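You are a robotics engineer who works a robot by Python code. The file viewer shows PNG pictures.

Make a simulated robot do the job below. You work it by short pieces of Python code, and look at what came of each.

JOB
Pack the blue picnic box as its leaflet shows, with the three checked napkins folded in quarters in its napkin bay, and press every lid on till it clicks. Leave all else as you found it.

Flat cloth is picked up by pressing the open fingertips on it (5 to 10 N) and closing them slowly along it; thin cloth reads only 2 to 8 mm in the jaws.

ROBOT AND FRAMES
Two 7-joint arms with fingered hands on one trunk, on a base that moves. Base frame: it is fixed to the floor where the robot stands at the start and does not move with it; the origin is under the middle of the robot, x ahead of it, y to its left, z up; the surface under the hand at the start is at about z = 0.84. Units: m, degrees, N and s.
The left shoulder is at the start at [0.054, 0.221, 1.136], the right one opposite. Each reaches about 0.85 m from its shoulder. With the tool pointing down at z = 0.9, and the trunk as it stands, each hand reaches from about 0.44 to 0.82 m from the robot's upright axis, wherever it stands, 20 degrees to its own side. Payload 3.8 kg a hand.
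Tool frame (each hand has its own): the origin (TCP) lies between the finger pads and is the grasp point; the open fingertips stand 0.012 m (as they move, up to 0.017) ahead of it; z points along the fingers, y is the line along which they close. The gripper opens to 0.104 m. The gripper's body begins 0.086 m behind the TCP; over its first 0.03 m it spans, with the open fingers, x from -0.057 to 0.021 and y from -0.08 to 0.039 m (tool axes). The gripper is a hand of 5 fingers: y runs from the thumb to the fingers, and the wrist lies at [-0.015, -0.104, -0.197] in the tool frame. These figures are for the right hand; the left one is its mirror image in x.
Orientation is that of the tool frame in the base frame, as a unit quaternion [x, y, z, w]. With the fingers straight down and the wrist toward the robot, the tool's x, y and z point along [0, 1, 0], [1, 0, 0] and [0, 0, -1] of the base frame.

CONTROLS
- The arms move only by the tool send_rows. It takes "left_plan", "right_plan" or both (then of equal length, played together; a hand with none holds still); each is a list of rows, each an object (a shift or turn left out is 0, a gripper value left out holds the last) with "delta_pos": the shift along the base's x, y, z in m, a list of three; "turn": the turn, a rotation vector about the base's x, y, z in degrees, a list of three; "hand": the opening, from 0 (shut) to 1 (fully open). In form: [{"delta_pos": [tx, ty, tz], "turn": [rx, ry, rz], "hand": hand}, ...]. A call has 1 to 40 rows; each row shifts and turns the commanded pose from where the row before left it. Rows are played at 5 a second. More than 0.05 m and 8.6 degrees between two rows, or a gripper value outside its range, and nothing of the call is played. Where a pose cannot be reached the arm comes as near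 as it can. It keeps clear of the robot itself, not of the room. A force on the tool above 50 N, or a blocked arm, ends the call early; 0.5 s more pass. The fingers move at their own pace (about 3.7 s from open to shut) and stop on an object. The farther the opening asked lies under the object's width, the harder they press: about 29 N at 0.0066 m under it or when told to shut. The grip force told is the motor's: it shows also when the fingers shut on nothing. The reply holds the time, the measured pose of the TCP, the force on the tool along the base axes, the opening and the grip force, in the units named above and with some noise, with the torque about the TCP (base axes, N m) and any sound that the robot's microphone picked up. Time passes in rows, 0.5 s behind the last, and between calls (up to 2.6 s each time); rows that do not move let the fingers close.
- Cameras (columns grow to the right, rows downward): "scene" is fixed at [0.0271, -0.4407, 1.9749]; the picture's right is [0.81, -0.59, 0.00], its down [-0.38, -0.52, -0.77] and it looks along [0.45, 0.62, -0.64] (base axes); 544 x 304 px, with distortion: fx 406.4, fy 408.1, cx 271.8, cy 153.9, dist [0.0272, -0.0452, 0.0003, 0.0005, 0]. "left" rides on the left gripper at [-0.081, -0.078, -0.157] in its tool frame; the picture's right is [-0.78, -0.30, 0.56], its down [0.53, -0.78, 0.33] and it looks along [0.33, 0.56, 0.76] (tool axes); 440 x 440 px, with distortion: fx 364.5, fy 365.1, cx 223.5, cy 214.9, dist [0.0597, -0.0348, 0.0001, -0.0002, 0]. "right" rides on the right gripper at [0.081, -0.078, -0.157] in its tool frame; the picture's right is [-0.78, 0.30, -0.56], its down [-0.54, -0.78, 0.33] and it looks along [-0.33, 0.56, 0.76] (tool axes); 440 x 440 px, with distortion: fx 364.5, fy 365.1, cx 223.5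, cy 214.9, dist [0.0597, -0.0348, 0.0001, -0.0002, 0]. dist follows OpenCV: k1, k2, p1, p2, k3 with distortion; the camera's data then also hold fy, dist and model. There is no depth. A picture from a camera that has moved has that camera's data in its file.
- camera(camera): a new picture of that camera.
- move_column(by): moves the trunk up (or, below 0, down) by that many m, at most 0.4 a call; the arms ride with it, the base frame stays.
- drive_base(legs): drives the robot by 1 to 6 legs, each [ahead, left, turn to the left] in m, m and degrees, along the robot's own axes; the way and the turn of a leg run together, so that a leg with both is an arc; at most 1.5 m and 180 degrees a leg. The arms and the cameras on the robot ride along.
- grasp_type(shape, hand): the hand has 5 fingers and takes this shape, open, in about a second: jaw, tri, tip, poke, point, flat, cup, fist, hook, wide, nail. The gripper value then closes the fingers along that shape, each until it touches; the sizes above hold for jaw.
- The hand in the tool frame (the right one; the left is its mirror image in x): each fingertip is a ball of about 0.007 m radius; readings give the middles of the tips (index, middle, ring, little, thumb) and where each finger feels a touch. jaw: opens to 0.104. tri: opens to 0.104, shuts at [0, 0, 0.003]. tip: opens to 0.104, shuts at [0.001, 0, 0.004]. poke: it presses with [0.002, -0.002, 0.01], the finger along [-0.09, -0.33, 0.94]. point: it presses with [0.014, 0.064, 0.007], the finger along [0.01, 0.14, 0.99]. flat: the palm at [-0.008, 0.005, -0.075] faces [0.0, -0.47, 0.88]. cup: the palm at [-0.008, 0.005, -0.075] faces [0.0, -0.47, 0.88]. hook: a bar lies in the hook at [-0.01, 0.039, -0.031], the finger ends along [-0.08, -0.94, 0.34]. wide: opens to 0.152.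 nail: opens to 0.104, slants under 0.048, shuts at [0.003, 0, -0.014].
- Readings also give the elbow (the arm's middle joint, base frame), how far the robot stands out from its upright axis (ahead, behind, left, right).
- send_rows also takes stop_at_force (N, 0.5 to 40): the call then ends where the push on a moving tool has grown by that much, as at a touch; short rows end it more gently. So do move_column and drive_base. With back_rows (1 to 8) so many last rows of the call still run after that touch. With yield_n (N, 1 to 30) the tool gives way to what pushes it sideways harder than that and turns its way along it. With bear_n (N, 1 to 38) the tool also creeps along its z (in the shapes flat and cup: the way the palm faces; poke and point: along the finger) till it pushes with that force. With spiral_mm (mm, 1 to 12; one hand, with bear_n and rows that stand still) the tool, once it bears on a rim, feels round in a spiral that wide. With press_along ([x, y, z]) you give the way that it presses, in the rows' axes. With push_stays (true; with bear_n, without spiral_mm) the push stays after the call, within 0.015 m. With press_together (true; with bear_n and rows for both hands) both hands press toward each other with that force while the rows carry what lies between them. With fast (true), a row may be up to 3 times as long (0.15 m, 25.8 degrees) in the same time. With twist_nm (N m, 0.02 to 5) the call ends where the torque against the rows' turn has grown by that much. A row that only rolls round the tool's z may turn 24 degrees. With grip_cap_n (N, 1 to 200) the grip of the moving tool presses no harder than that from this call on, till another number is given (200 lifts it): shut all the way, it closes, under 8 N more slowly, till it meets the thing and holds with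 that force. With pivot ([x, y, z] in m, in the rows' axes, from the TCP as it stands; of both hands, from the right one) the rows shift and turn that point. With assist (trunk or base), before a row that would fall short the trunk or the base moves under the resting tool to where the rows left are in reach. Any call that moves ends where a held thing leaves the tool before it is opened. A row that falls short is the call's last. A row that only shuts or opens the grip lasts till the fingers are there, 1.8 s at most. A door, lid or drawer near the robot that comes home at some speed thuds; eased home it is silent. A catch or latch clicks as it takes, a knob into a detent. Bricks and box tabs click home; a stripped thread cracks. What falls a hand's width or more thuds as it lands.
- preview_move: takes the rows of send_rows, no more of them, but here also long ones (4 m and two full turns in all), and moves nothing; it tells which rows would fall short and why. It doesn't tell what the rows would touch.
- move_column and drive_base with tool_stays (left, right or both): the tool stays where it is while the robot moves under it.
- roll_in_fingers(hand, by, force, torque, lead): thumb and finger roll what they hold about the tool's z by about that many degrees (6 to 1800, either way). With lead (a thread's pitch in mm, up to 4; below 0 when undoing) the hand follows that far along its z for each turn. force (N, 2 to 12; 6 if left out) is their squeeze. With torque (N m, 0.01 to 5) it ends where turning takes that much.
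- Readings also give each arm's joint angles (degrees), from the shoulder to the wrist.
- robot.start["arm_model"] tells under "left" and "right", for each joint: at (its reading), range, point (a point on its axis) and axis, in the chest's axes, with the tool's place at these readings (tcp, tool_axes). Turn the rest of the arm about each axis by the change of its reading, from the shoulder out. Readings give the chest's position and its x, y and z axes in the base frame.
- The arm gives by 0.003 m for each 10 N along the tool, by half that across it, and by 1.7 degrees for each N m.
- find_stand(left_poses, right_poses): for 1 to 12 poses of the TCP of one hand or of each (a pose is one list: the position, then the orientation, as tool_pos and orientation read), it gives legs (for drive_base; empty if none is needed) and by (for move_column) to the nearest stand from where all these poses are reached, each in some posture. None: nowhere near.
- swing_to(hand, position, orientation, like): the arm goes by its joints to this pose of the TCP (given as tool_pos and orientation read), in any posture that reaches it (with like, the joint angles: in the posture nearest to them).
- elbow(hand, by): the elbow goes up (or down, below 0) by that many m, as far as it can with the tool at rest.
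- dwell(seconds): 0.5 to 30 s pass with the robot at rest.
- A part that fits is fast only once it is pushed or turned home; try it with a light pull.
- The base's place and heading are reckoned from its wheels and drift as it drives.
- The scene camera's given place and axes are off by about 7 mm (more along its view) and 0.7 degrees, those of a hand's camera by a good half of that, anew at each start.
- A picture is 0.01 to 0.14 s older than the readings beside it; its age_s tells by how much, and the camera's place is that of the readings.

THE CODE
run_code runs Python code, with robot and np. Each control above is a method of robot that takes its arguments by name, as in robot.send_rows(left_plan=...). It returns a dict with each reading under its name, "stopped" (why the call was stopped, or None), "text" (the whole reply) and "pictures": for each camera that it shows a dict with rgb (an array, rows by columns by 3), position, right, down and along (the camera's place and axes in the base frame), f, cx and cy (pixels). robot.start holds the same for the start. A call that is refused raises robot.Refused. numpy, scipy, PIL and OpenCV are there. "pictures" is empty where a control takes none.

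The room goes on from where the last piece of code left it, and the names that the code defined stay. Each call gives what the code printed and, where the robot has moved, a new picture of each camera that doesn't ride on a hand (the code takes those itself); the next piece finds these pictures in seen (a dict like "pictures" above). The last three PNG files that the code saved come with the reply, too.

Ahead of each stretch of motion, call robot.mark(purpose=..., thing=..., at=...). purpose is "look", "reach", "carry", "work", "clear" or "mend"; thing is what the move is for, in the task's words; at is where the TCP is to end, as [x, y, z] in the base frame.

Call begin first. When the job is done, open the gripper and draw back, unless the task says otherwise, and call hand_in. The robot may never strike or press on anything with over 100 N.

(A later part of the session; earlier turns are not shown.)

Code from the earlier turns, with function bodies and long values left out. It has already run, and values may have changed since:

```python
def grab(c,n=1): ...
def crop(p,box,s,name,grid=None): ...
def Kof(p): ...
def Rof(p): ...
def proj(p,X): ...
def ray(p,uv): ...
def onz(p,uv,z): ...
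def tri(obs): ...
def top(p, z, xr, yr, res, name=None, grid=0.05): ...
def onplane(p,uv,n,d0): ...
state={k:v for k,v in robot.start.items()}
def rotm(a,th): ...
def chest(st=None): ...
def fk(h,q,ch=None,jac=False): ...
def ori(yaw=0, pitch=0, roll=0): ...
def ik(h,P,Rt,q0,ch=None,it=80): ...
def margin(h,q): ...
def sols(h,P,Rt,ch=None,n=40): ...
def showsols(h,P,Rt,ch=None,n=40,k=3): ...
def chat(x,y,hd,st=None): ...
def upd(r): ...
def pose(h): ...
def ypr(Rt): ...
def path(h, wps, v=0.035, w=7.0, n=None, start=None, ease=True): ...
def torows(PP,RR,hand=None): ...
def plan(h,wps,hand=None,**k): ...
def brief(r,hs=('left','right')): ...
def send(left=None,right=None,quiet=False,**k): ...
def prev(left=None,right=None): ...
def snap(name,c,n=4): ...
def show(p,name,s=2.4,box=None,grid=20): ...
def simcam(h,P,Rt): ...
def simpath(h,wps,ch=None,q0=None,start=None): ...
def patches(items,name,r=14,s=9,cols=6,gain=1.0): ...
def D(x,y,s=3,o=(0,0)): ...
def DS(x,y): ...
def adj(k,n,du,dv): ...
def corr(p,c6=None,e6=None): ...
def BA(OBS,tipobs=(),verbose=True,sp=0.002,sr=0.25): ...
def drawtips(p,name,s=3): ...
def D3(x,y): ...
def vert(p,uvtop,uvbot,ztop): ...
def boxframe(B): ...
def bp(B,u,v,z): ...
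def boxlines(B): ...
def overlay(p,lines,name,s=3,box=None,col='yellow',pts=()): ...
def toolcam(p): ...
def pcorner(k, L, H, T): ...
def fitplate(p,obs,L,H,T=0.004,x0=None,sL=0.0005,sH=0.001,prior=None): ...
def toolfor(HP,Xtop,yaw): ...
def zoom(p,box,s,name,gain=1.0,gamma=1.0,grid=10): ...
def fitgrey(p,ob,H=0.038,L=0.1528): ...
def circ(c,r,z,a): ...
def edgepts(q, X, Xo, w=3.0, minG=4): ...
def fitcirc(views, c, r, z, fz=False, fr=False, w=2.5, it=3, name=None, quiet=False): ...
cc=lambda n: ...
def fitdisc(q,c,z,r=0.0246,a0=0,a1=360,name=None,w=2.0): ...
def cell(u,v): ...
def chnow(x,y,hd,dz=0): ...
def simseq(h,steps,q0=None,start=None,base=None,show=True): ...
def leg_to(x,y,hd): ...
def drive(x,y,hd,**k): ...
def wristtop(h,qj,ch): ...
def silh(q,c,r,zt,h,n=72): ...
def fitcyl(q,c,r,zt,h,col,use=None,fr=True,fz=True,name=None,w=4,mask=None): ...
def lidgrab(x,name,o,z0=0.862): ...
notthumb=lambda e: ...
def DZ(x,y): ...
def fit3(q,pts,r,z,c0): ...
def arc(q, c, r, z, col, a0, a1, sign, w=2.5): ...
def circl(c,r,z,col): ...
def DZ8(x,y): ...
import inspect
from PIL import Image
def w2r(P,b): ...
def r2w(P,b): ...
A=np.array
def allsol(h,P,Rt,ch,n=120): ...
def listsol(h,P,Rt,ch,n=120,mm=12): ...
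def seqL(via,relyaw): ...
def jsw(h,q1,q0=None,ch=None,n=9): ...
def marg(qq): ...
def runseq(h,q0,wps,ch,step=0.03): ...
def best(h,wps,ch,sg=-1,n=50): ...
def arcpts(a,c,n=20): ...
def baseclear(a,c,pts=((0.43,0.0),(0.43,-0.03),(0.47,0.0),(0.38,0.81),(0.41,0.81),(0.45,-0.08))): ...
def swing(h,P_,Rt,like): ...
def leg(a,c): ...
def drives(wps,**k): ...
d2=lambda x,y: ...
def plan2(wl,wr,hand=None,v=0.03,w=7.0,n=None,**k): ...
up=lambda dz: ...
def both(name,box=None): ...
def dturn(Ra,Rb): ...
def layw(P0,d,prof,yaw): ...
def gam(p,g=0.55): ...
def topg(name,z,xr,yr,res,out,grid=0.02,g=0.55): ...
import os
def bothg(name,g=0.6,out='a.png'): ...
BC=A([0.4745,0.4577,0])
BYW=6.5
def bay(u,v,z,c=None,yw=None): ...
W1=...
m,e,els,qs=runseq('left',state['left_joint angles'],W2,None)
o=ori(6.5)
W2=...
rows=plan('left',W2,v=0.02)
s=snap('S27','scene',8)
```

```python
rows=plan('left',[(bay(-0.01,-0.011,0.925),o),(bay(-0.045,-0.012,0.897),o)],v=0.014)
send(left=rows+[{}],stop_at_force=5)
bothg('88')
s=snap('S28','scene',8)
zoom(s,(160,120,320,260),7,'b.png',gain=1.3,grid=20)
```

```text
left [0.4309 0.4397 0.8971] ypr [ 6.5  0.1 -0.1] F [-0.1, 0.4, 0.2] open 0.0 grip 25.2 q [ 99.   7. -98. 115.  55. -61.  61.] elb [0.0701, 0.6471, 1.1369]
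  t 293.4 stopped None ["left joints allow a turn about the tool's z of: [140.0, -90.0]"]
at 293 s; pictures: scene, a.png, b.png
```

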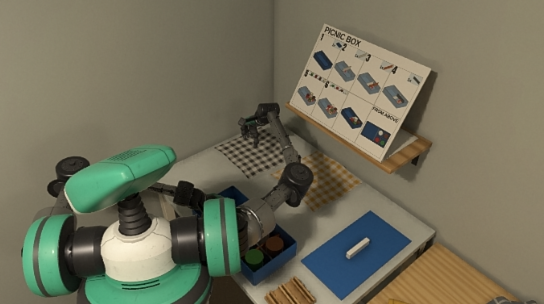

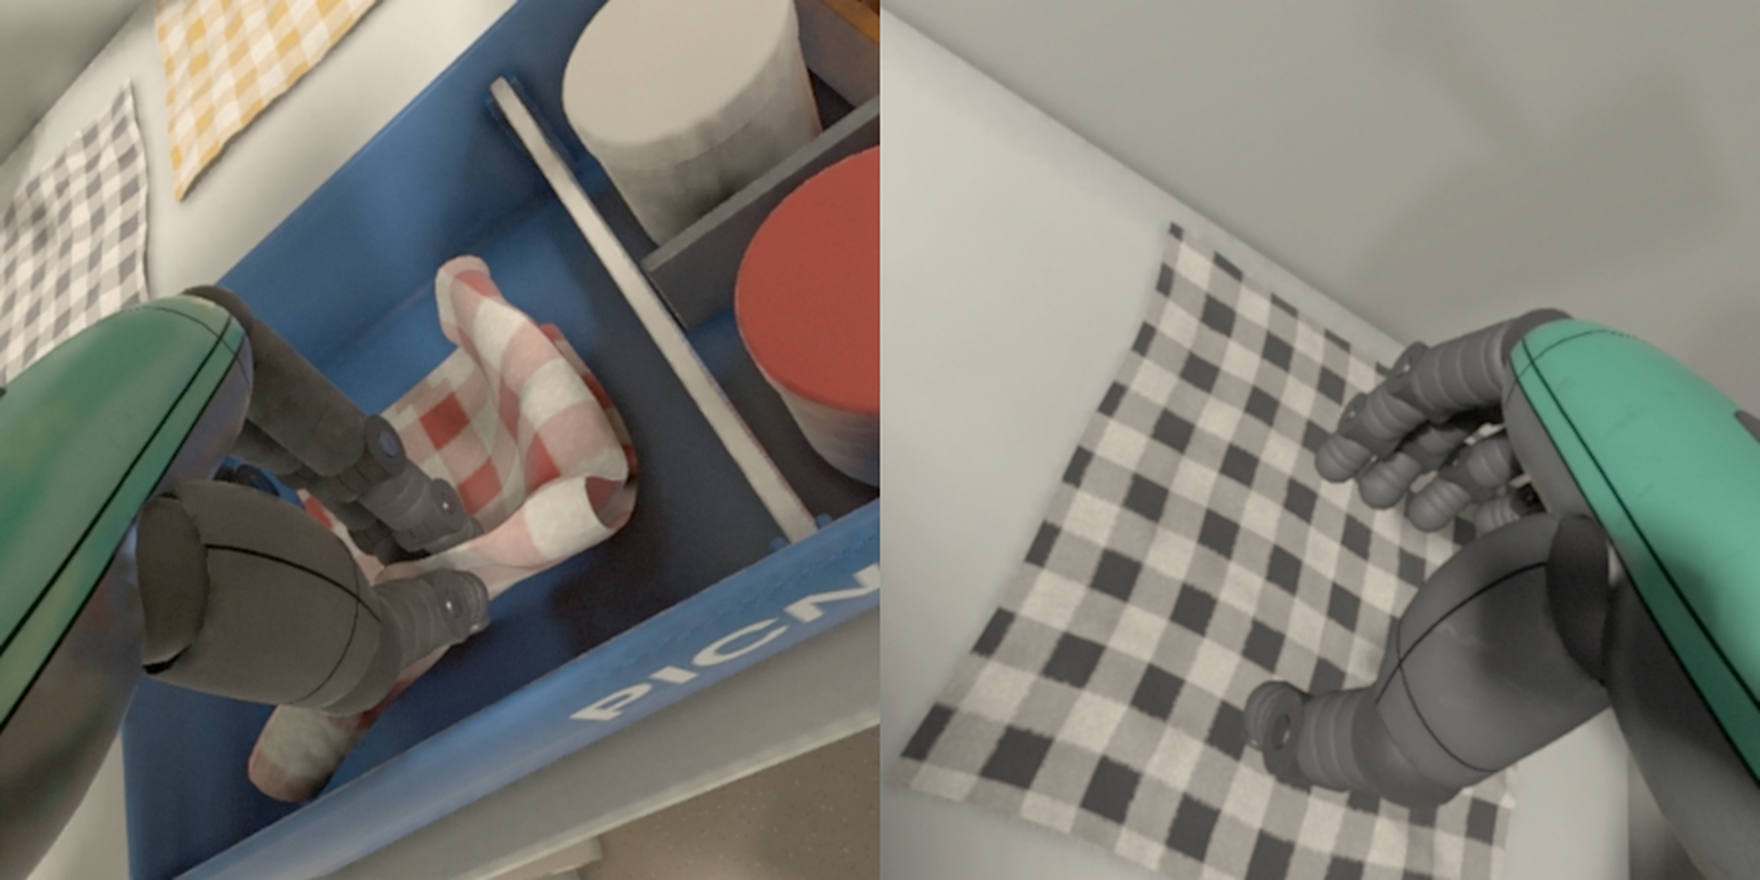

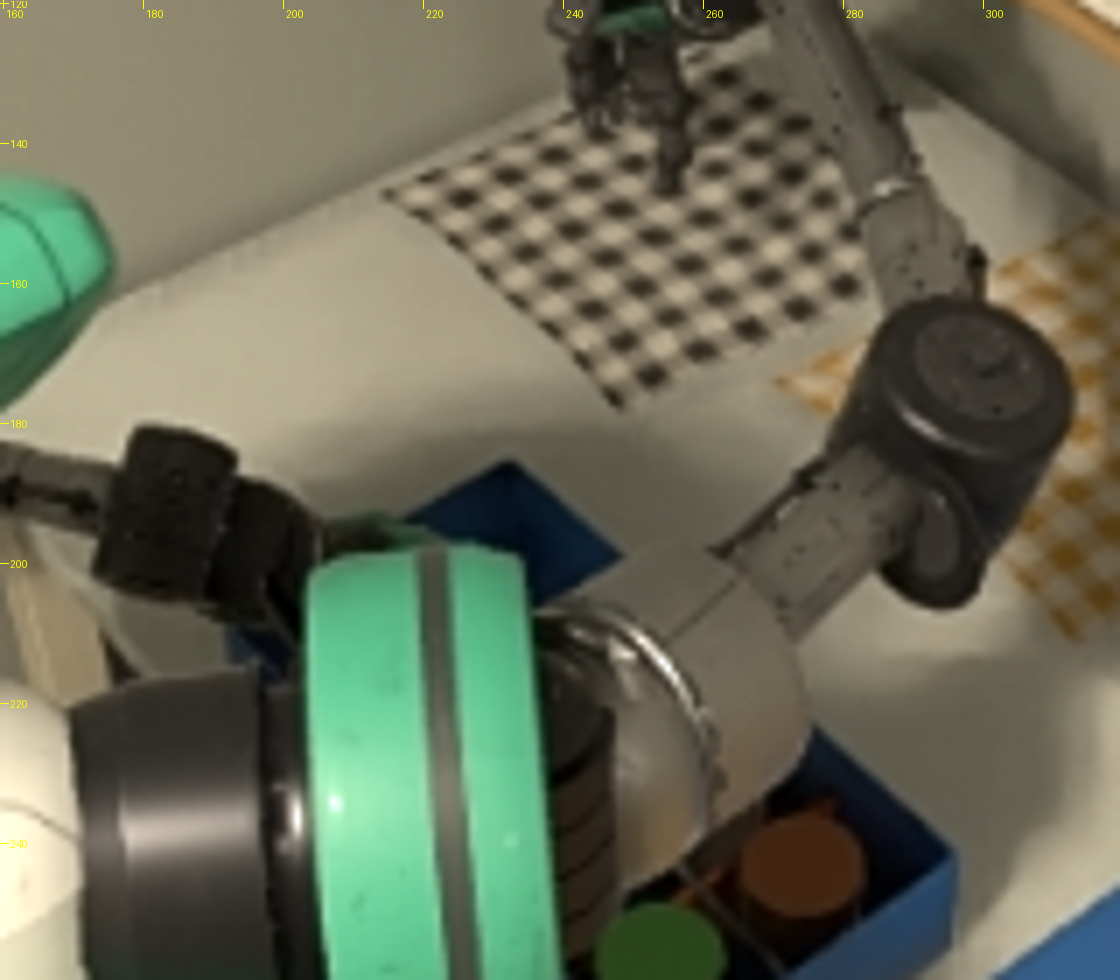

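```python
robot.mark(purpose='clear',thing='red checked napkin',at=[0.46,0.47,1.0])
send(left=[{'delta_pos':[0,0,-0.005]},{'hand':0.3},{}])
bothg('89',out='b.png')
PL=pose('left')[0]
send(left=plan('left',[(PL+up(0.05),o),(bay(-0.035,0.03,0.99),o)],v=0.018)+[{}])
bothg('90')
topg('L90',0.86,(0.36,0.60),(0.34,0.58),0.0003,'c.png')
```

```text
left [0.4319 0.4403 0.8922] ypr [ 6.5  0.1 -0.1] F [0.4, -0.1, 0.1] open 0.0332 grip 0.2 q [ 98.   7. -98. 114.  54. -61.  61.] elb [0.0712, 0.6468, 1.1341]
  t 294.6 stopped None ['left_mean force: [0.21, -0.1, 0.08]', 'left_touch: [-, -, -, -, [-0.0008, -0.0428, -0.0211]]', 'right_mean force: [0.32, -0.39, -0.43]', "left joints allow a turn about the tool's z of: [140.0, -90.0]"]
left [0.4355 0.4835 0.9901] ypr [ 6.3  0.1 -0.1] F [-0.1, -0.2, 0.4] open 0.0308 grip 0.1 q [106.  12. -87. 112.  71. -65.  48.] elb [0.0461, 0.6549, 1.1741]
  t 296.9 stopped None ["left joints allow a turn about the tool's z of: [130.0, -110.0]"]
at 297 s; pictures: scene, b.png, a.png, c.png
```

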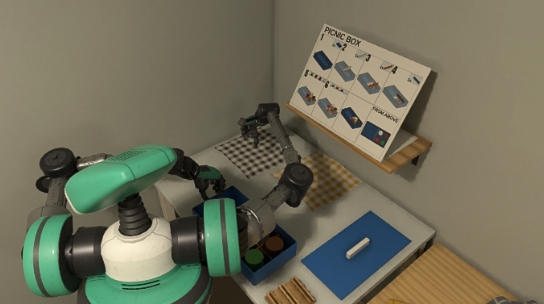

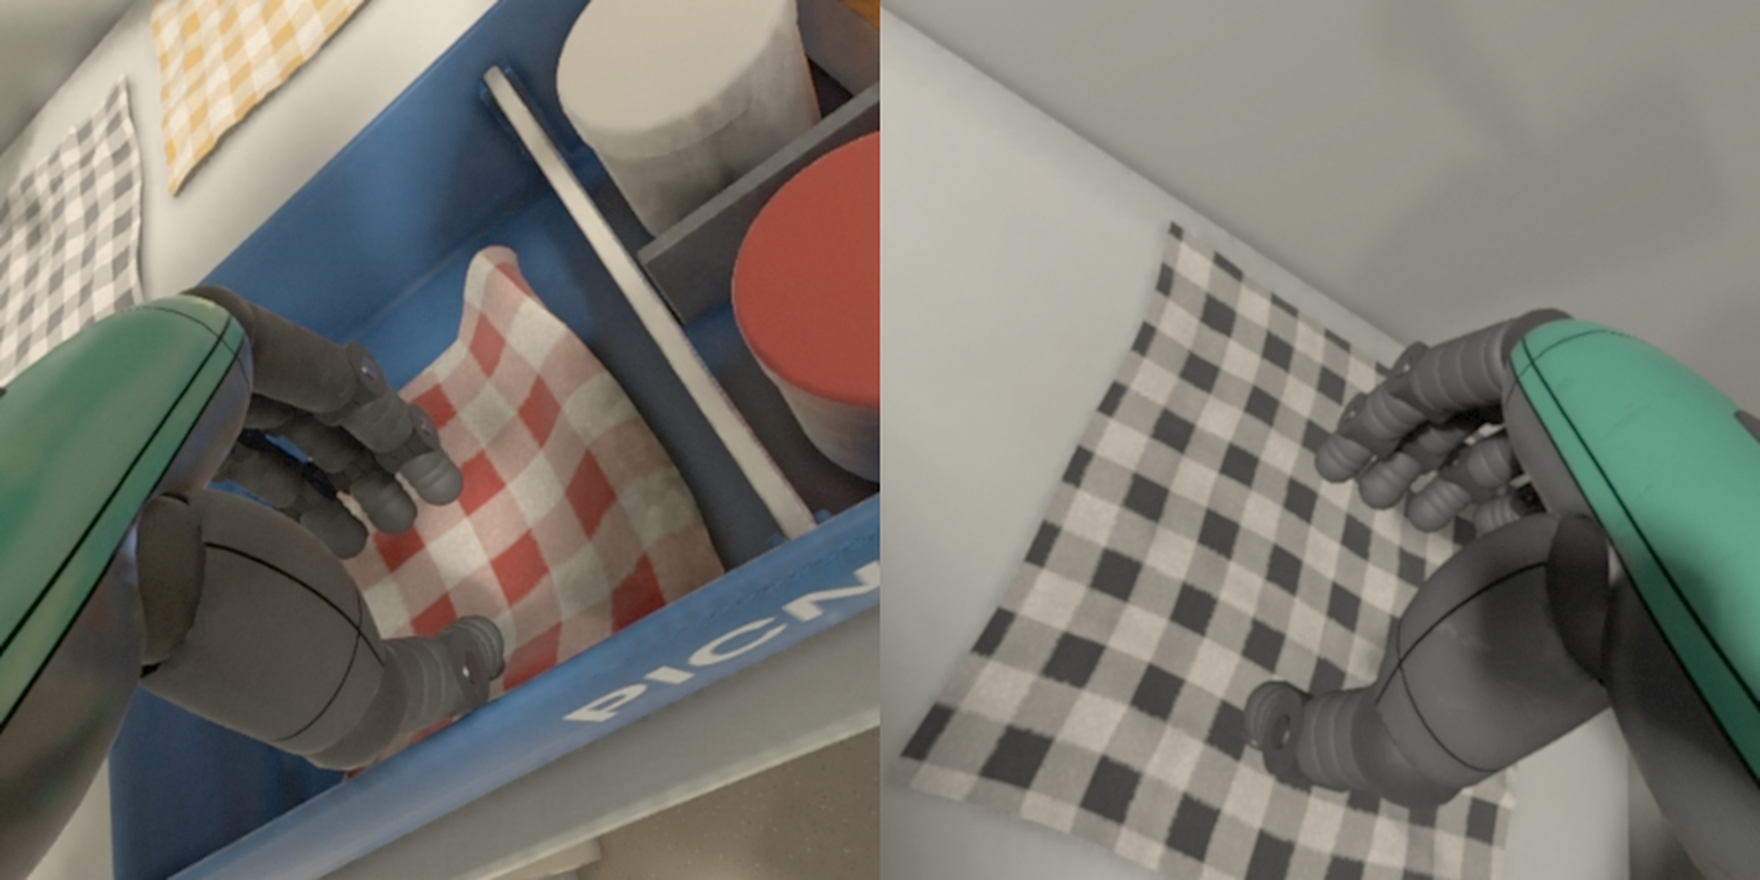

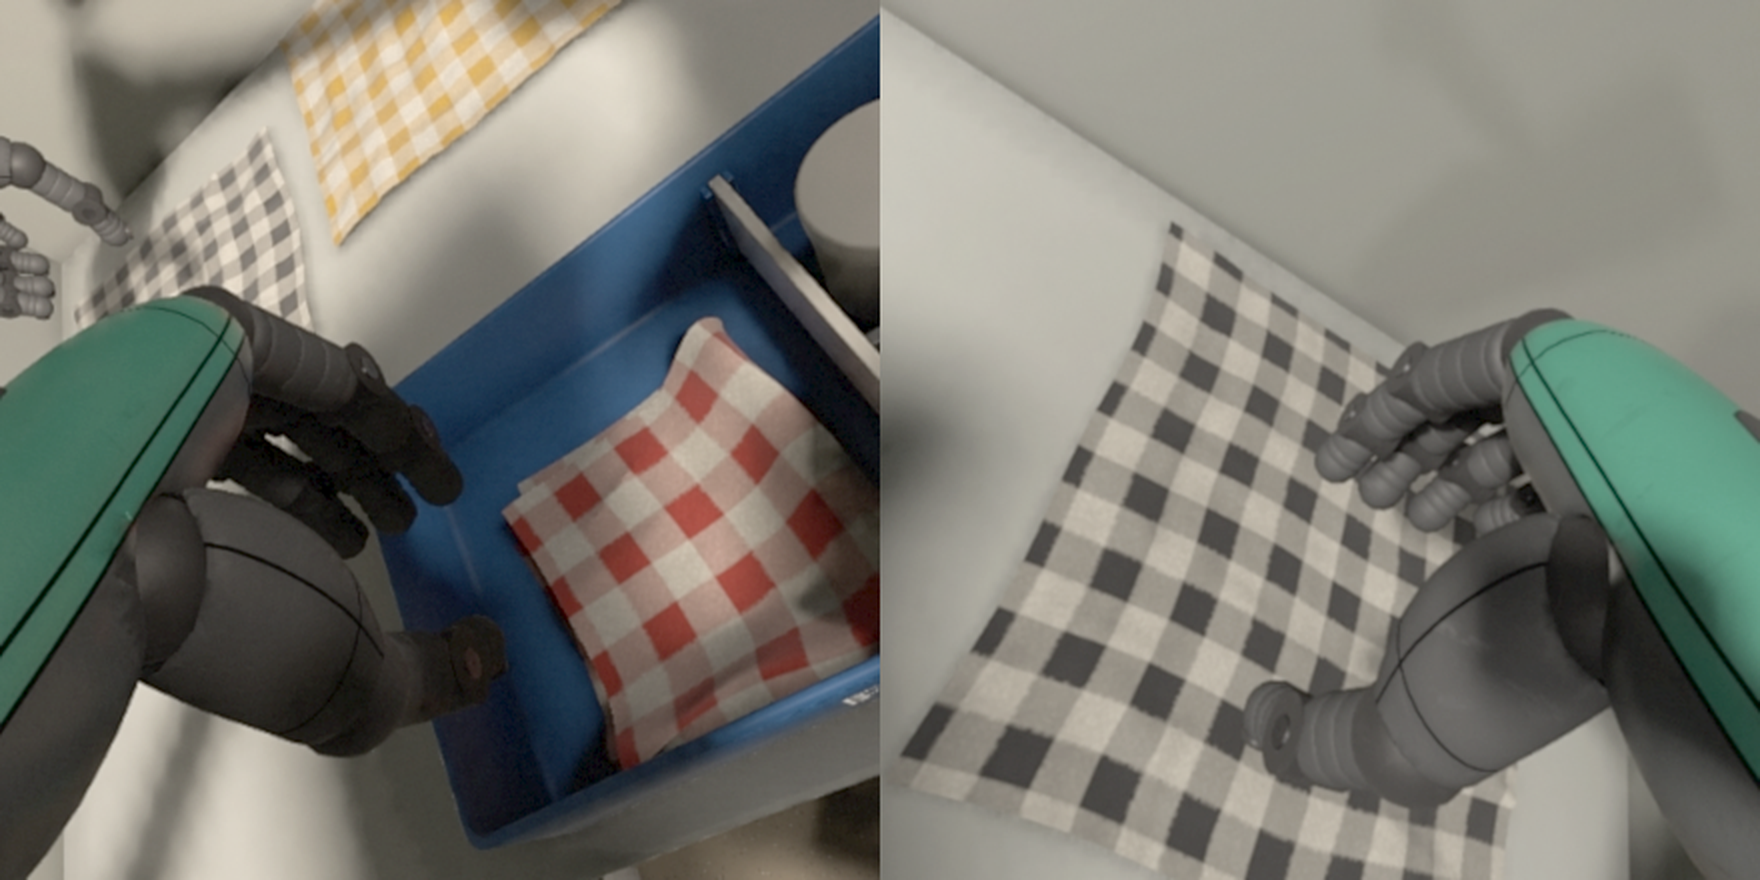

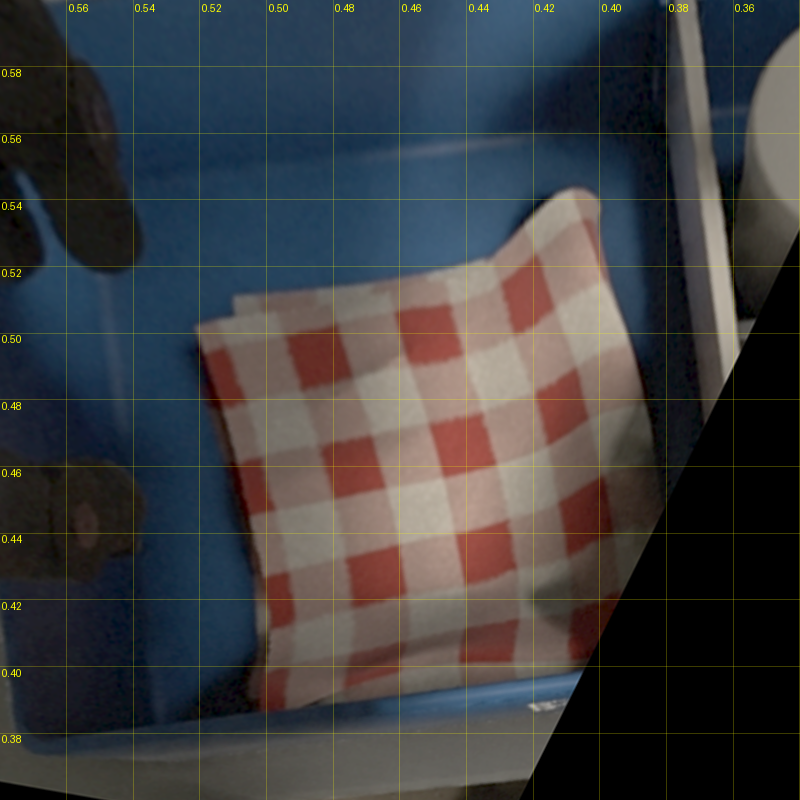

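```python
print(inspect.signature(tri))
for n_,out in (('L89','a.png'),('L90','b.png')):
    zoom(gam(cc(n_),0.6),(160,110,440,400),4,out,gain=1.1,grid=20)
```

```text
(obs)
at 297 s; pictures: a.png, b.png
```

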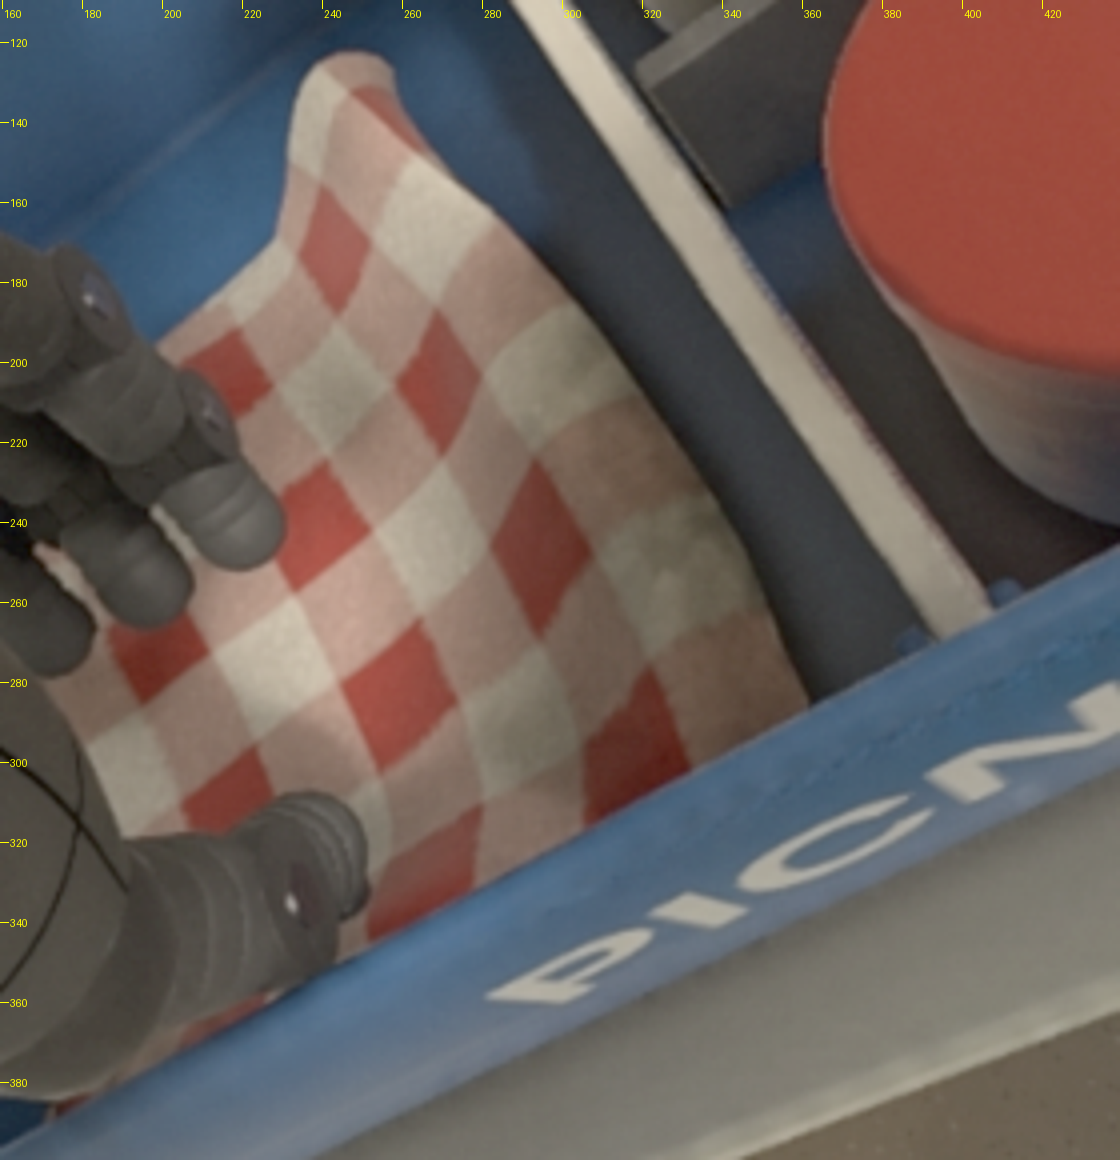

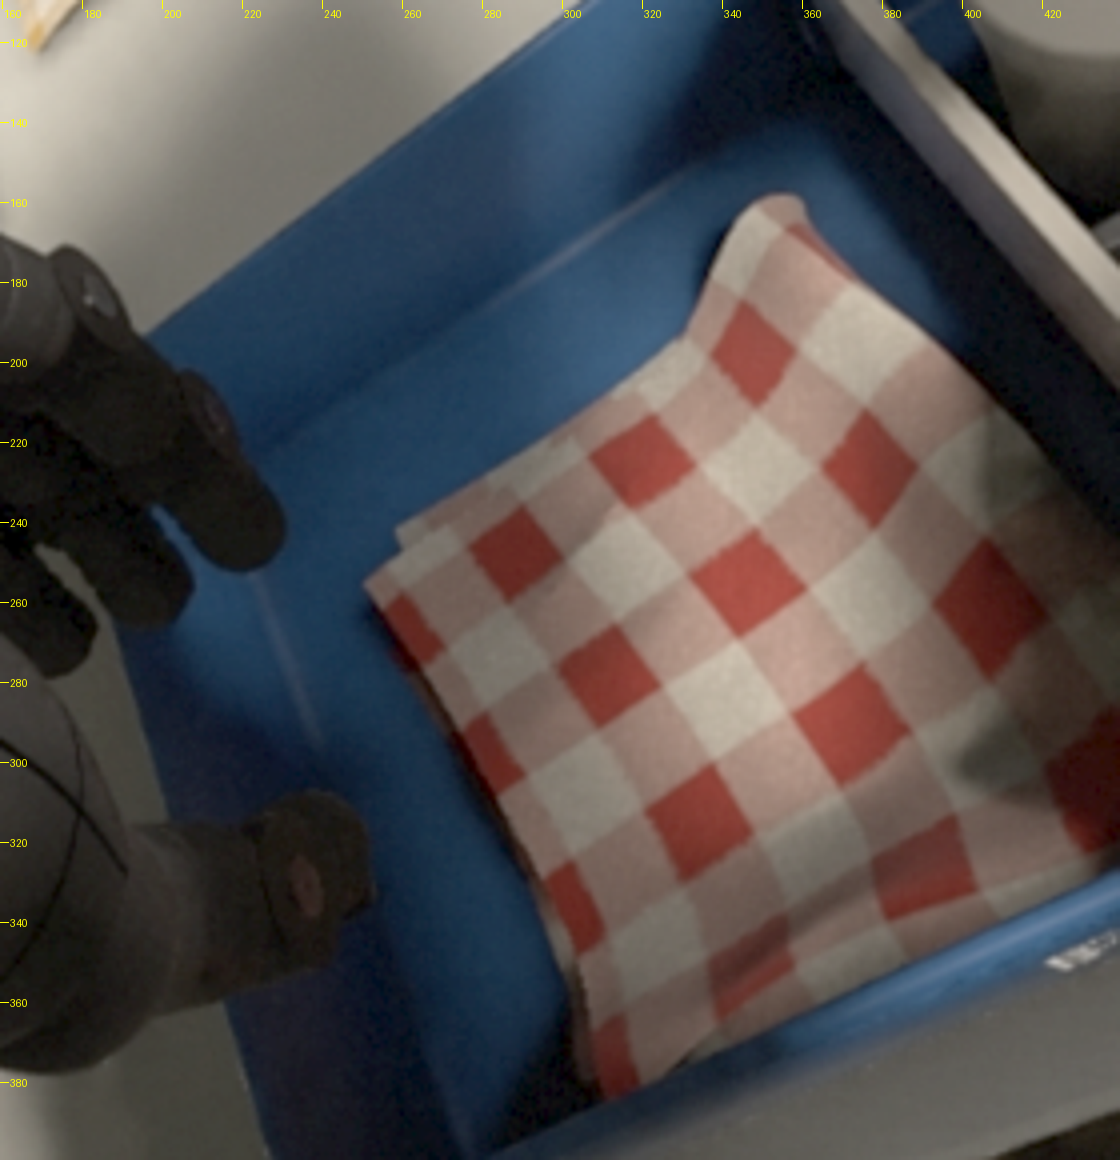

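```python
def dz(x,y,s=4,o=(160,110)): return ((x+0.5)/s-0.5+o[0],(y+0.5)/s-0.5+o[1])
pairs=[((345,57),(775,197)),((325,185),(745,298)),((372,243),(797,350)),((240,325),(655,413)),((437,310),(868,408)),((482,378),(920,468)),((325,460),(757,528)),((372,528),(808,590)),((538,455),(988,535)),((593,550),(1048,615)),((540,638),(990,680)),((420,620),(862,662)),((382,775),(843,785)),((483,803),(957,815)),((583,745),(1045,765)),((255,745),(712,762))]
for a_,b_ in pairs:
    t=tri([(cc('L89'),dz(*a_)),(cc('L90'),dz(*b_))]); print(t)
```

```text
(array([0.5327, 0.404 , 0.8746]), [0.0007, 0.0007])
(array([0.5214, 0.4186, 0.863 ]), [0.0006, 0.0006])
(array([0.5057, 0.4139, 0.8626]), [0.0005, 0.0005])
(array([0.5116, 0.4462, 0.8535]), [0.0002, 0.0002])
(array([0.4879, 0.407 , 0.8624]), [0.0006, 0.0006])
(array([0.4724, 0.4036, 0.8633]), [0.0004, 0.0004])
(array([0.4775, 0.4362, 0.8549]), [0.0004, 0.0004])
(array([0.4625, 0.4321, 0.8538]), [0.0, 0.0])
(array([0.4549, 0.3986, 0.8667]), [0.0003, 0.0003])
(array([0.4385, 0.3962, 0.8662]), [0.0001, 0.0001])
(array([0.4333, 0.4098, 0.8583]), [0.0003, 0.0003])
(array([0.4457, 0.4289, 0.8527]), [0.0004, 0.0004])
(array([0.4253, 0.4409, 0.8547]), [0.0006, 0.0006])
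(array([0.4137, 0.4241, 0.8615]), [0.0, 0.0])
(array([0.4165, 0.408 , 0.8611]), [0.0004, 0.0004])
(array([0.4381, 0.4625, 0.8526]), [0.0003, 0.0003])
at 297 s; pictures: none, as the robot has not moved
```

```python
topg('R90',0.847,(0.60,0.96),(0.58,0.94),0.0004,'a.png',g=0.7)
topg('L86',0.847,(0.60,1.06),(0.28,0.94),0.0006,'b.png',g=0.8)
WLw=[(A([0.36,0.60,1.01]),ori(45)),(A([0.26,0.70,0.99]),ori(88))]
WRd=[(A([0.68,0.748,0.87]),ori(95)),(A([0.425,0.715,0.857]),ori(95)),(A([0.45,0.715,0.92]),ori(95)),(A([0.64,0.735,0.92]),ori(95)),(A([0.64,0.735,0.857]),ori(95)),(A([0.635,0.79,0.99]),ori(95)),(A([0.65,0.645,0.868]),ori(95,12))]
m,e,els,qs=runseq('left',state['left_joint angles'],WLw+[(A([0.42,0.715,0.92]),ori(95)),(A([0.42,0.715,0.857]),ori(95)),(A([0.415,0.77,0.99]),ori(95)),(A([0.43,0.625,0.868]),ori(95,12))],None); print(m,e,np.round(qs),els[:,1].max())
m,e,els,qs=runseq('right',state['right_joint angles'],WRd,None); print(m,e,np.round(qs),els.min(0),els.max(0))
```

```text
12.402501889433665 1.6091728904634085e-05 [[ 110.   26.  -88.  118.   67.  -81.   76.]
 [ 110.   37.  -93.  119.   64.  -99.  103.]
 [ 102.    3.  -98.   78.   59.  -94.  106.]
 [  97.    2. -102.   76.   56.  -89.  109.]
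 [ 108.    4.  -94.   69.   63.  -93.   94.]
 [  99.   -9. -106.   84.   51. -103.  125.]] 0.6702951333933193
43.2652975662937 5.145509253773737e-05 [[ 81.  38. -67.  52.  86. -56. -24.]
 [ 77.  41. -77. 100.  55. -59.  32.]
 [ 83.  43. -73. 101.  64. -64.  27.]
 [ 84.  45. -68.  69.  83. -60. -11.]
 [ 78.  43. -70.  66.  82. -53. -13.]
 [ 94.  30. -68.  48.  83. -66. -16.]
 [ 66.  69. -66.  94.  88. -36. -13.]] [0.5736 0.1795 1.0557] [0.6339 0.3748 1.1275]
at 297 s; pictures: a.png, b.png
```

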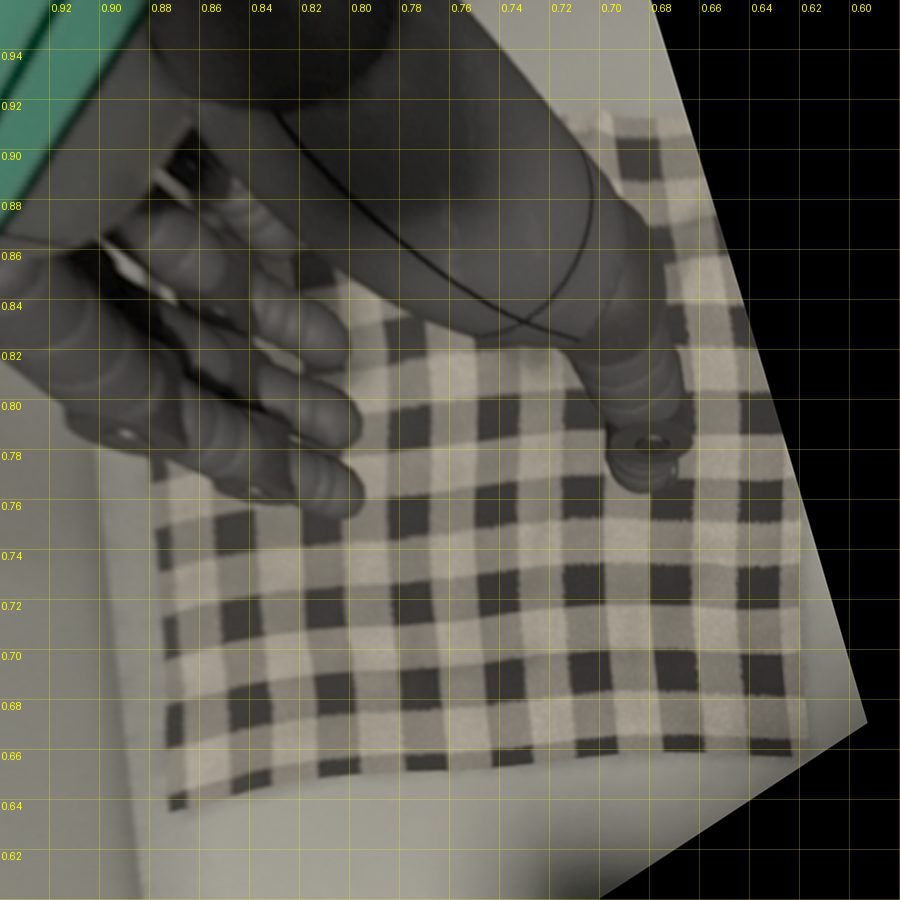

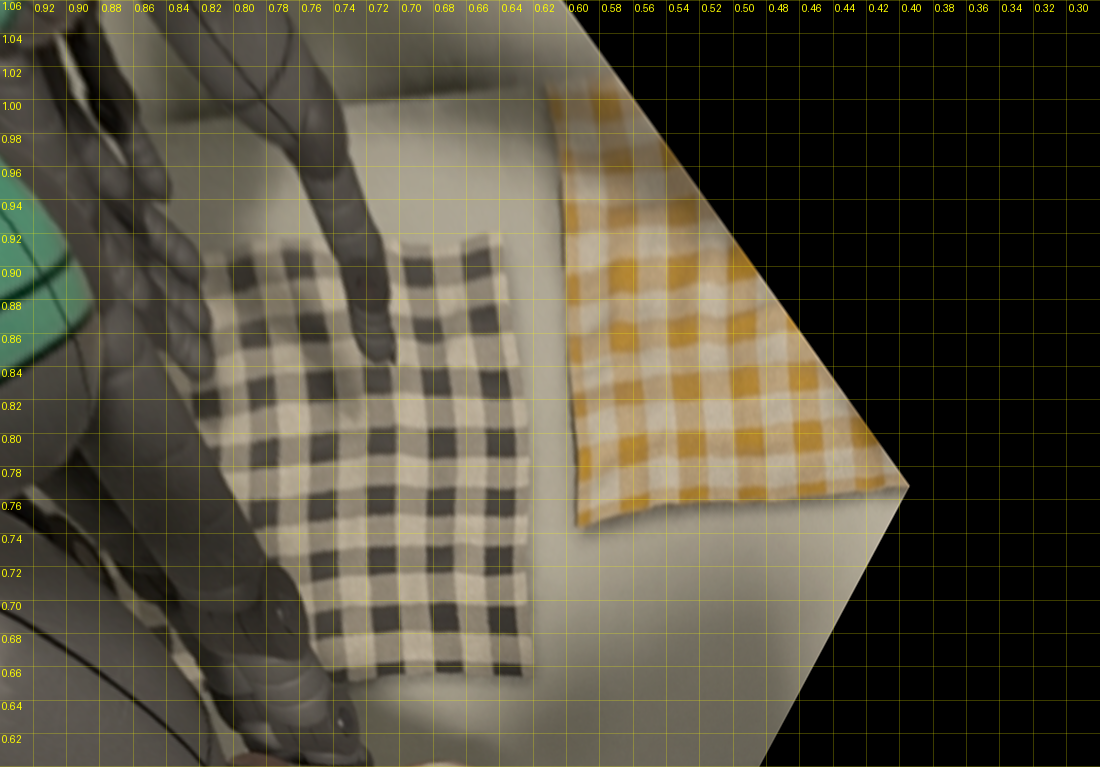

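```python
robot.mark(purpose='reach',thing='black checked napkin',at=[0.677,0.746,0.857])
rl=plan('left',WLw,hand=0.5,v=0.03)
rr=plan('right',[(A([0.679,0.744,0.90]),ori(95,0.3)),(A([0.677,0.746,0.864]),ori(95,0.3))],hand=0.95,n=len(rl))
prev(left=rl,right=rr)
send(left=rl,right=rr)
send(right=[{'delta_pos':[0,0,-0.004]}]+[{}]*4,bear_n=5)
print(state['right_ft_torque'])
bothg('91')
```

```text
every row is in reach
left [0.2599 0.7007 0.9903] ypr [88.1 -0.1 -0.1] F [-0.1, -0.1, 0.3] open 0.0513 grip 0.0 q [111.  37. -94. 119.  64. -98. 103.] elb [-0.081, 0.6681, 1.191]
right [0.6765 0.7456 0.8641] ypr [94.8  0.2 -0.2] F [0.1, -0.6, -0.7] open 0.0961 grip 0.1 q [ 79.  39. -66.  54.  84. -55. -23.] elb [0.5939, 0.3291, 1.07]
  t 300.2 stopped None ["left joints allow a turn about the tool's z of: [250.0, -110.0]", "right joints allow a turn about the tool's z of: [110.0, -20.0]"]
right [0.677  0.7459 0.8536] ypr [94.7  0.7 -0.4] F [0.5, -1.1, 4.2] open 0.0957 grip 0.2 q [ 78.  38. -66.  53.  84. -54. -24.] elb [0.593, 0.3301, 1.0649]
  t 301.5 stopped None ['left_mean force: [-0.05, -0.19, 0.19]', 'right_mean force: [0.26, -0.68, 1.56]', "right joints allow a turn about the tool's z of: [110.0, -20.0]"]
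[0.23, -0.01, -0.02]
at 302 s; pictures: scene, a.png
```

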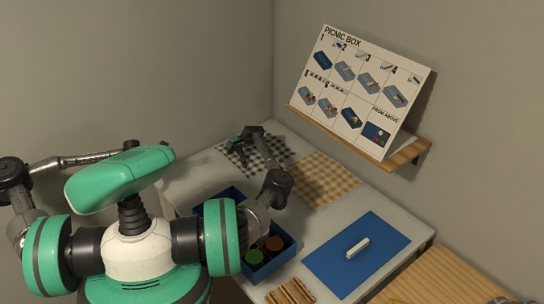

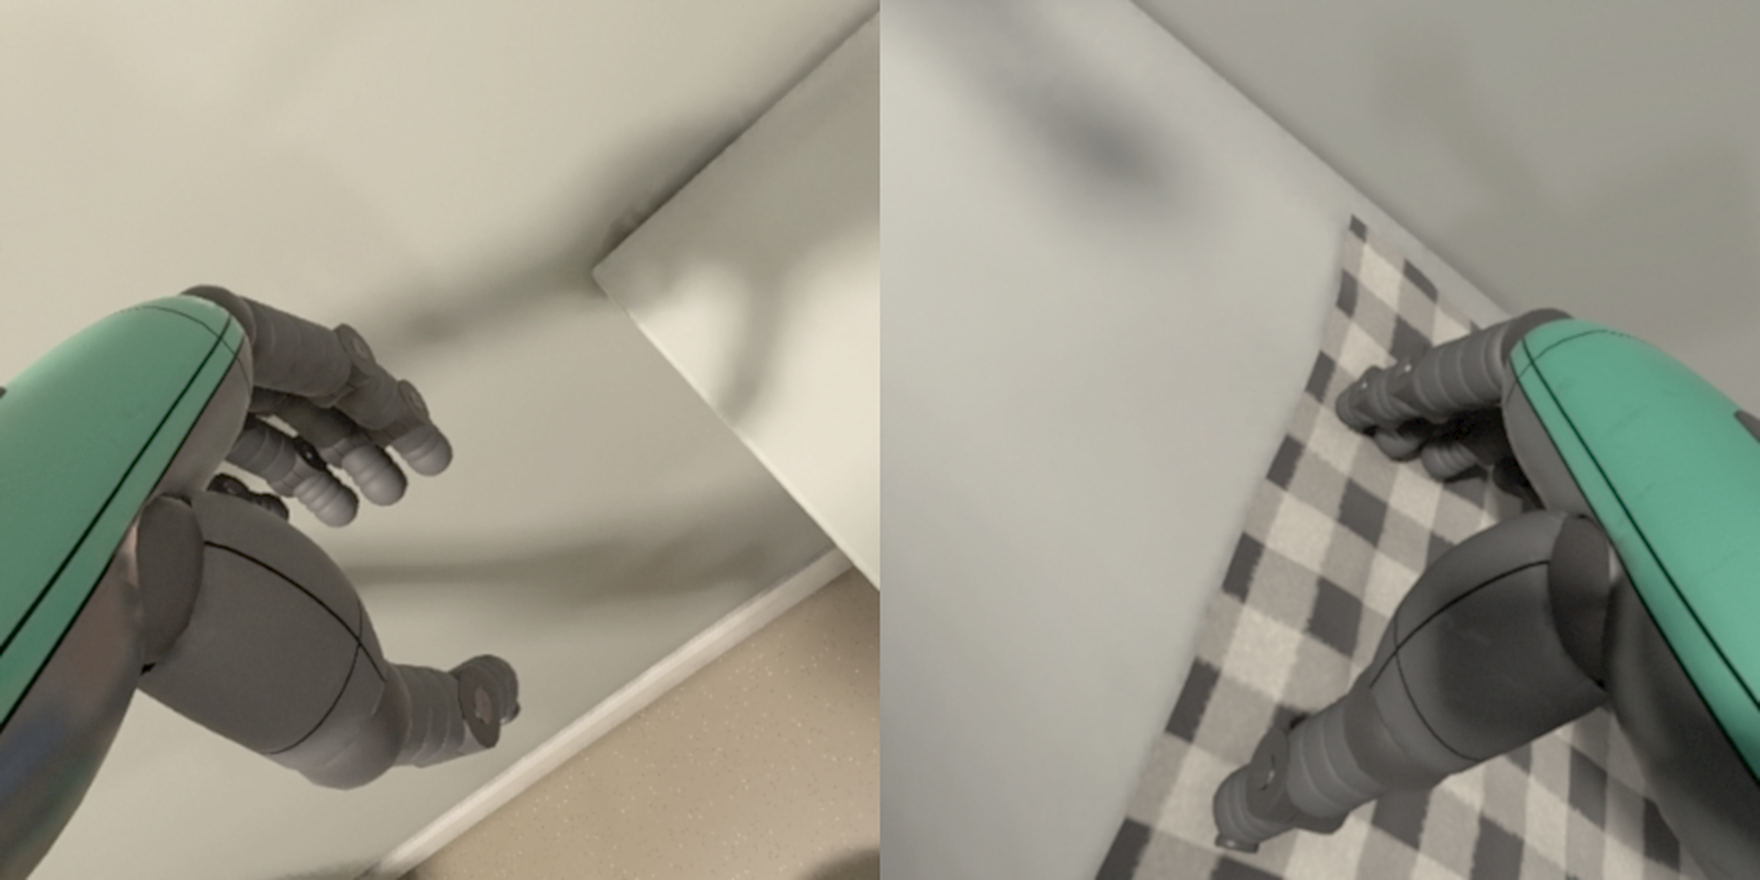

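```python
robot.mark(purpose='carry',thing='black checked napkin',at=[0.42,0.718,0.854])
d=A([-0.257,-0.028,0]); wts=A([0.4,0.7]+[1]*11+[0.7,0.4]); wts=wts/wts.sum()
rows=[{'turn':dturn(ori(95,0.3),ori(95,1.0))}]+[{'delta_pos':[float(x) for x in d*w_]} for w_ in wts]
prev(right=rows)
send(right=rows,bear_n=5)
print(state['right_ft_torque'])
bothg('92')
s=snap('S29','scene',8)
zoom(s,(140,100,300,240),7,'b.png',gain=1.3,grid=20)
```

```text
every row is in reach
right [0.4197 0.7187 0.8529] ypr [94.7  1.3 -0.2] F [1.5, 0.0, 5.7] open 0.0921 grip 0.1 q [ 71.  39. -72. 100.  51. -60.  31.] elb [0.5889, 0.3171, 1.0361]
  t 305.2 stopped None ["right joints allow a turn about the tool's z of: [90.0, -120.0]"]
[-0.03, 0.0, 0.02]
at 307 s; pictures: scene, a.png, b.png
```

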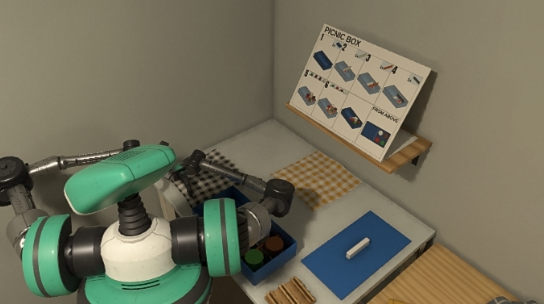

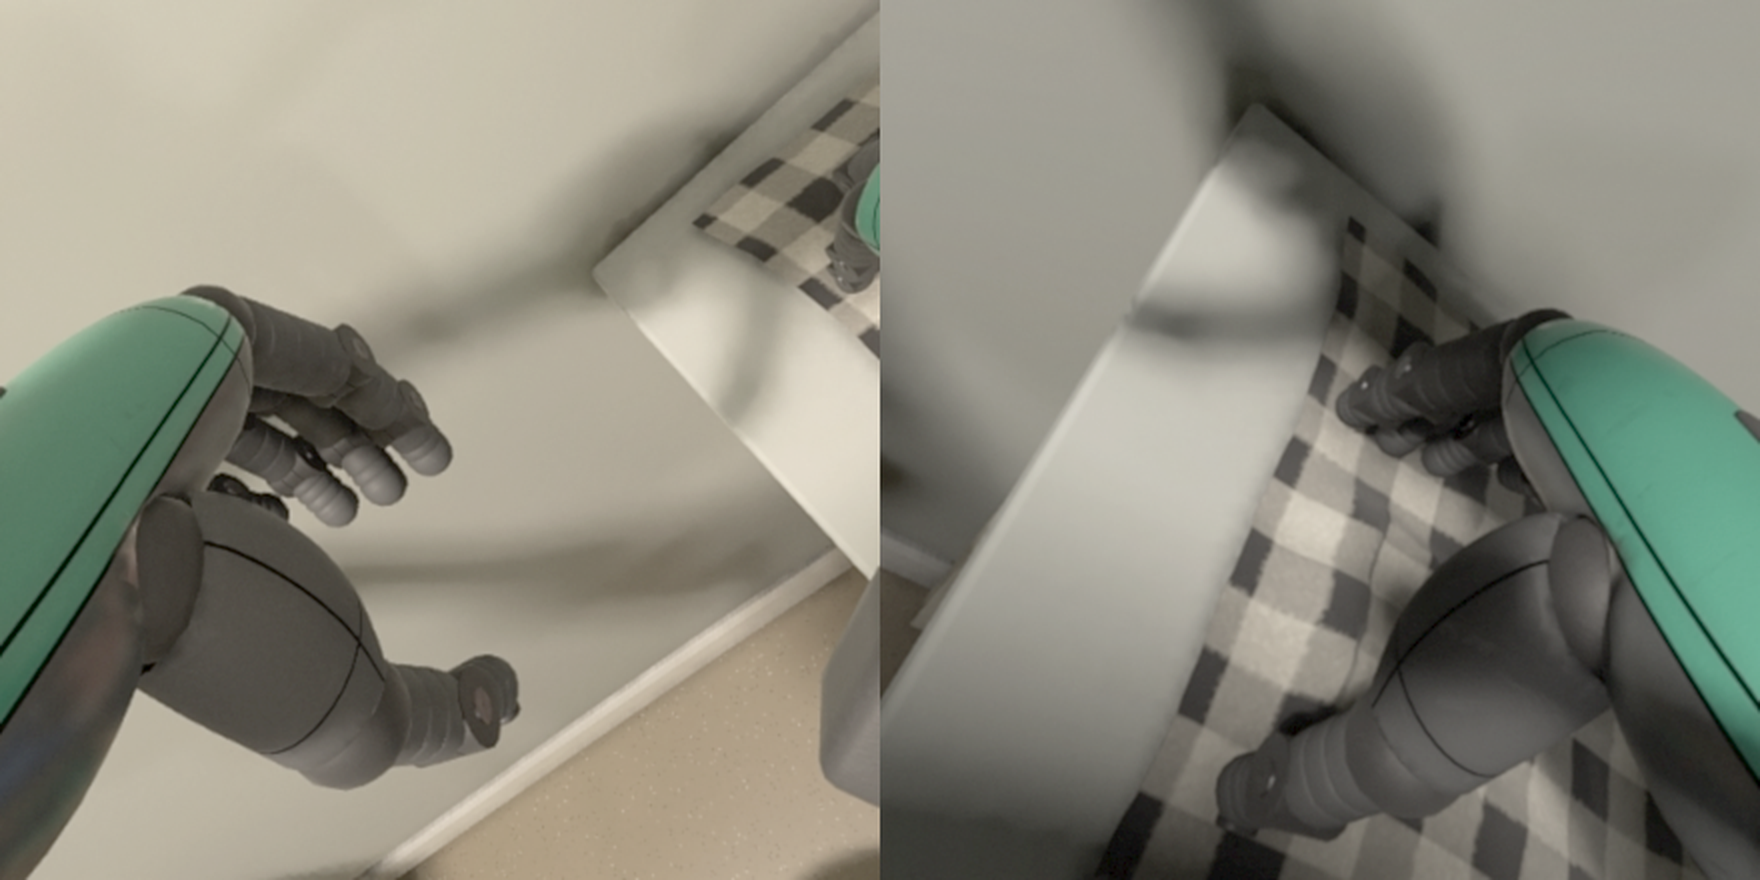

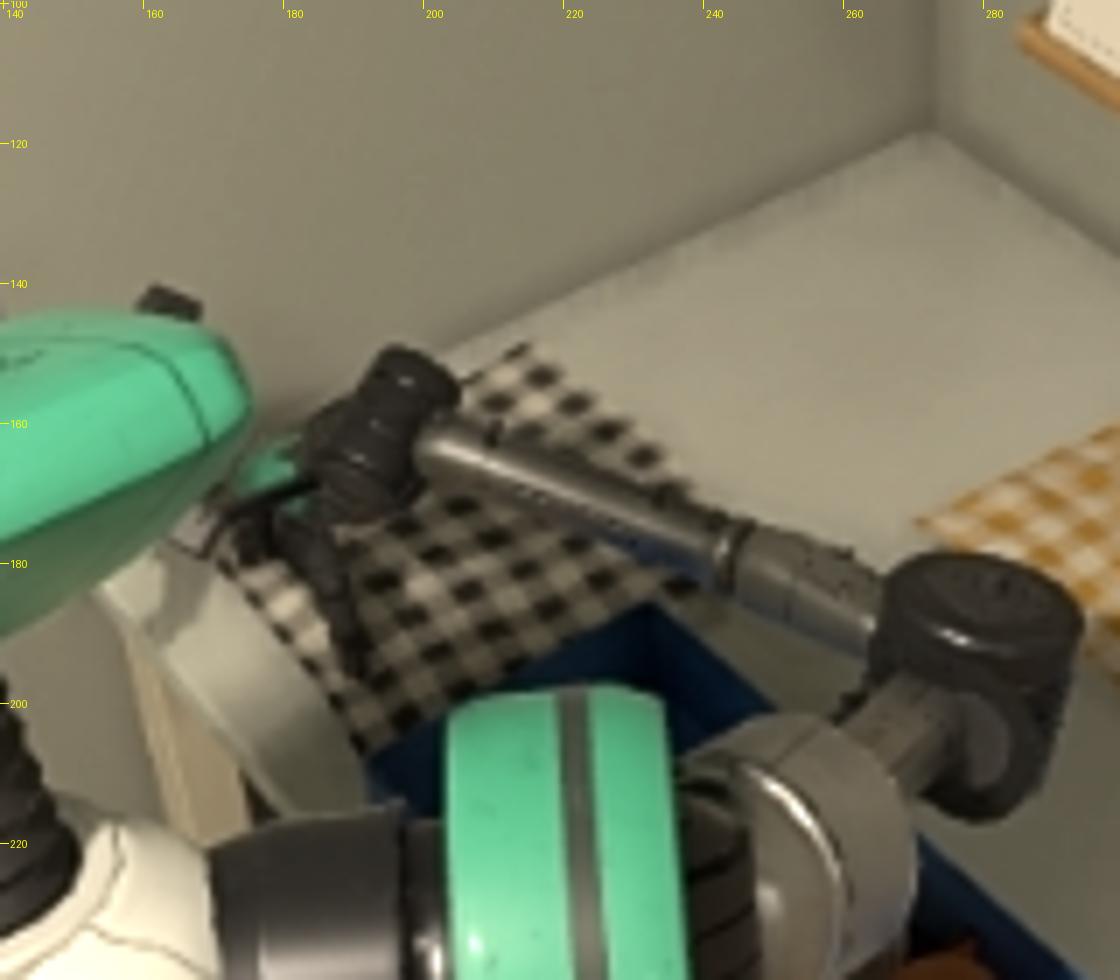

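```python
robot.mark(purpose='reach',thing='black checked napkin',at=[0.636,0.737,0.856])
PR=pose('right')[0]
wr=[(PR+up(0.035),ori(95,0.6)),(A([0.53,0.715,0.94]),ori(95,0.5)),(A([0.64,0.715,0.965]),ori(95,0.5))]
rr=plan('right',wr,hand=0.5,v=0.03)
rl=[{}]*4+plan('left',[(A([0.415,0.695,0.965]),ori(95,0))],n=len(rr)-4)
prev(left=rl,right=rr)
send(left=rl+[{}],right=rr+[{}])
bothg('93')
def top2(name,z,xr,yr,res,out='c.png',g=0.7):
    topg('L'+name,z,xr,yr,res,'/tmp/t1.png',g=g); topg('R'+name,z,xr,yr,res,'/tmp/t2.png',g=g)
    a_=Image.open('/tmp/t1.png'); b_=Image.open('/tmp/t2.png')
    im=Image.new('RGB',(a_.width*2,a_.height)); im.paste(a_,(0,0)); im.paste(b_,(a_.width,0)); os.remove('/tmp/t1.png'); os.remove('/tmp/t2.png'); im.save(out)
top2('93',0.847,(0.36,0.70),(0.56,0.90),0.0004)
```

```text
every row is in reach
left [0.4157 0.6954 0.9647] ypr [95.  -0.1  0. ] F [-0.6, -0.1, -0.2] open 0.0513 grip 0.1 q [106.   4. -95.  82.  63. -98. 107.] elb [0.0839, 0.638, 1.1759]
right [0.6399 0.7144 0.9612] ypr [95.2  0.2  0.2] F [0.3, -0.4, -0.4] open 0.0512 grip 0.0 q [ 81.  48. -60.  75.  80. -67.  -9.] elb [0.6158, 0.2921, 1.0899]
  t 309.8 stopped None ["left joints allow a turn about the tool's z of: [170.0, -60.0]", "right joints allow a turn about the tool's z of: [130.0, -50.0]"]
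at 310 s; pictures: scene, a.png, c.png
```

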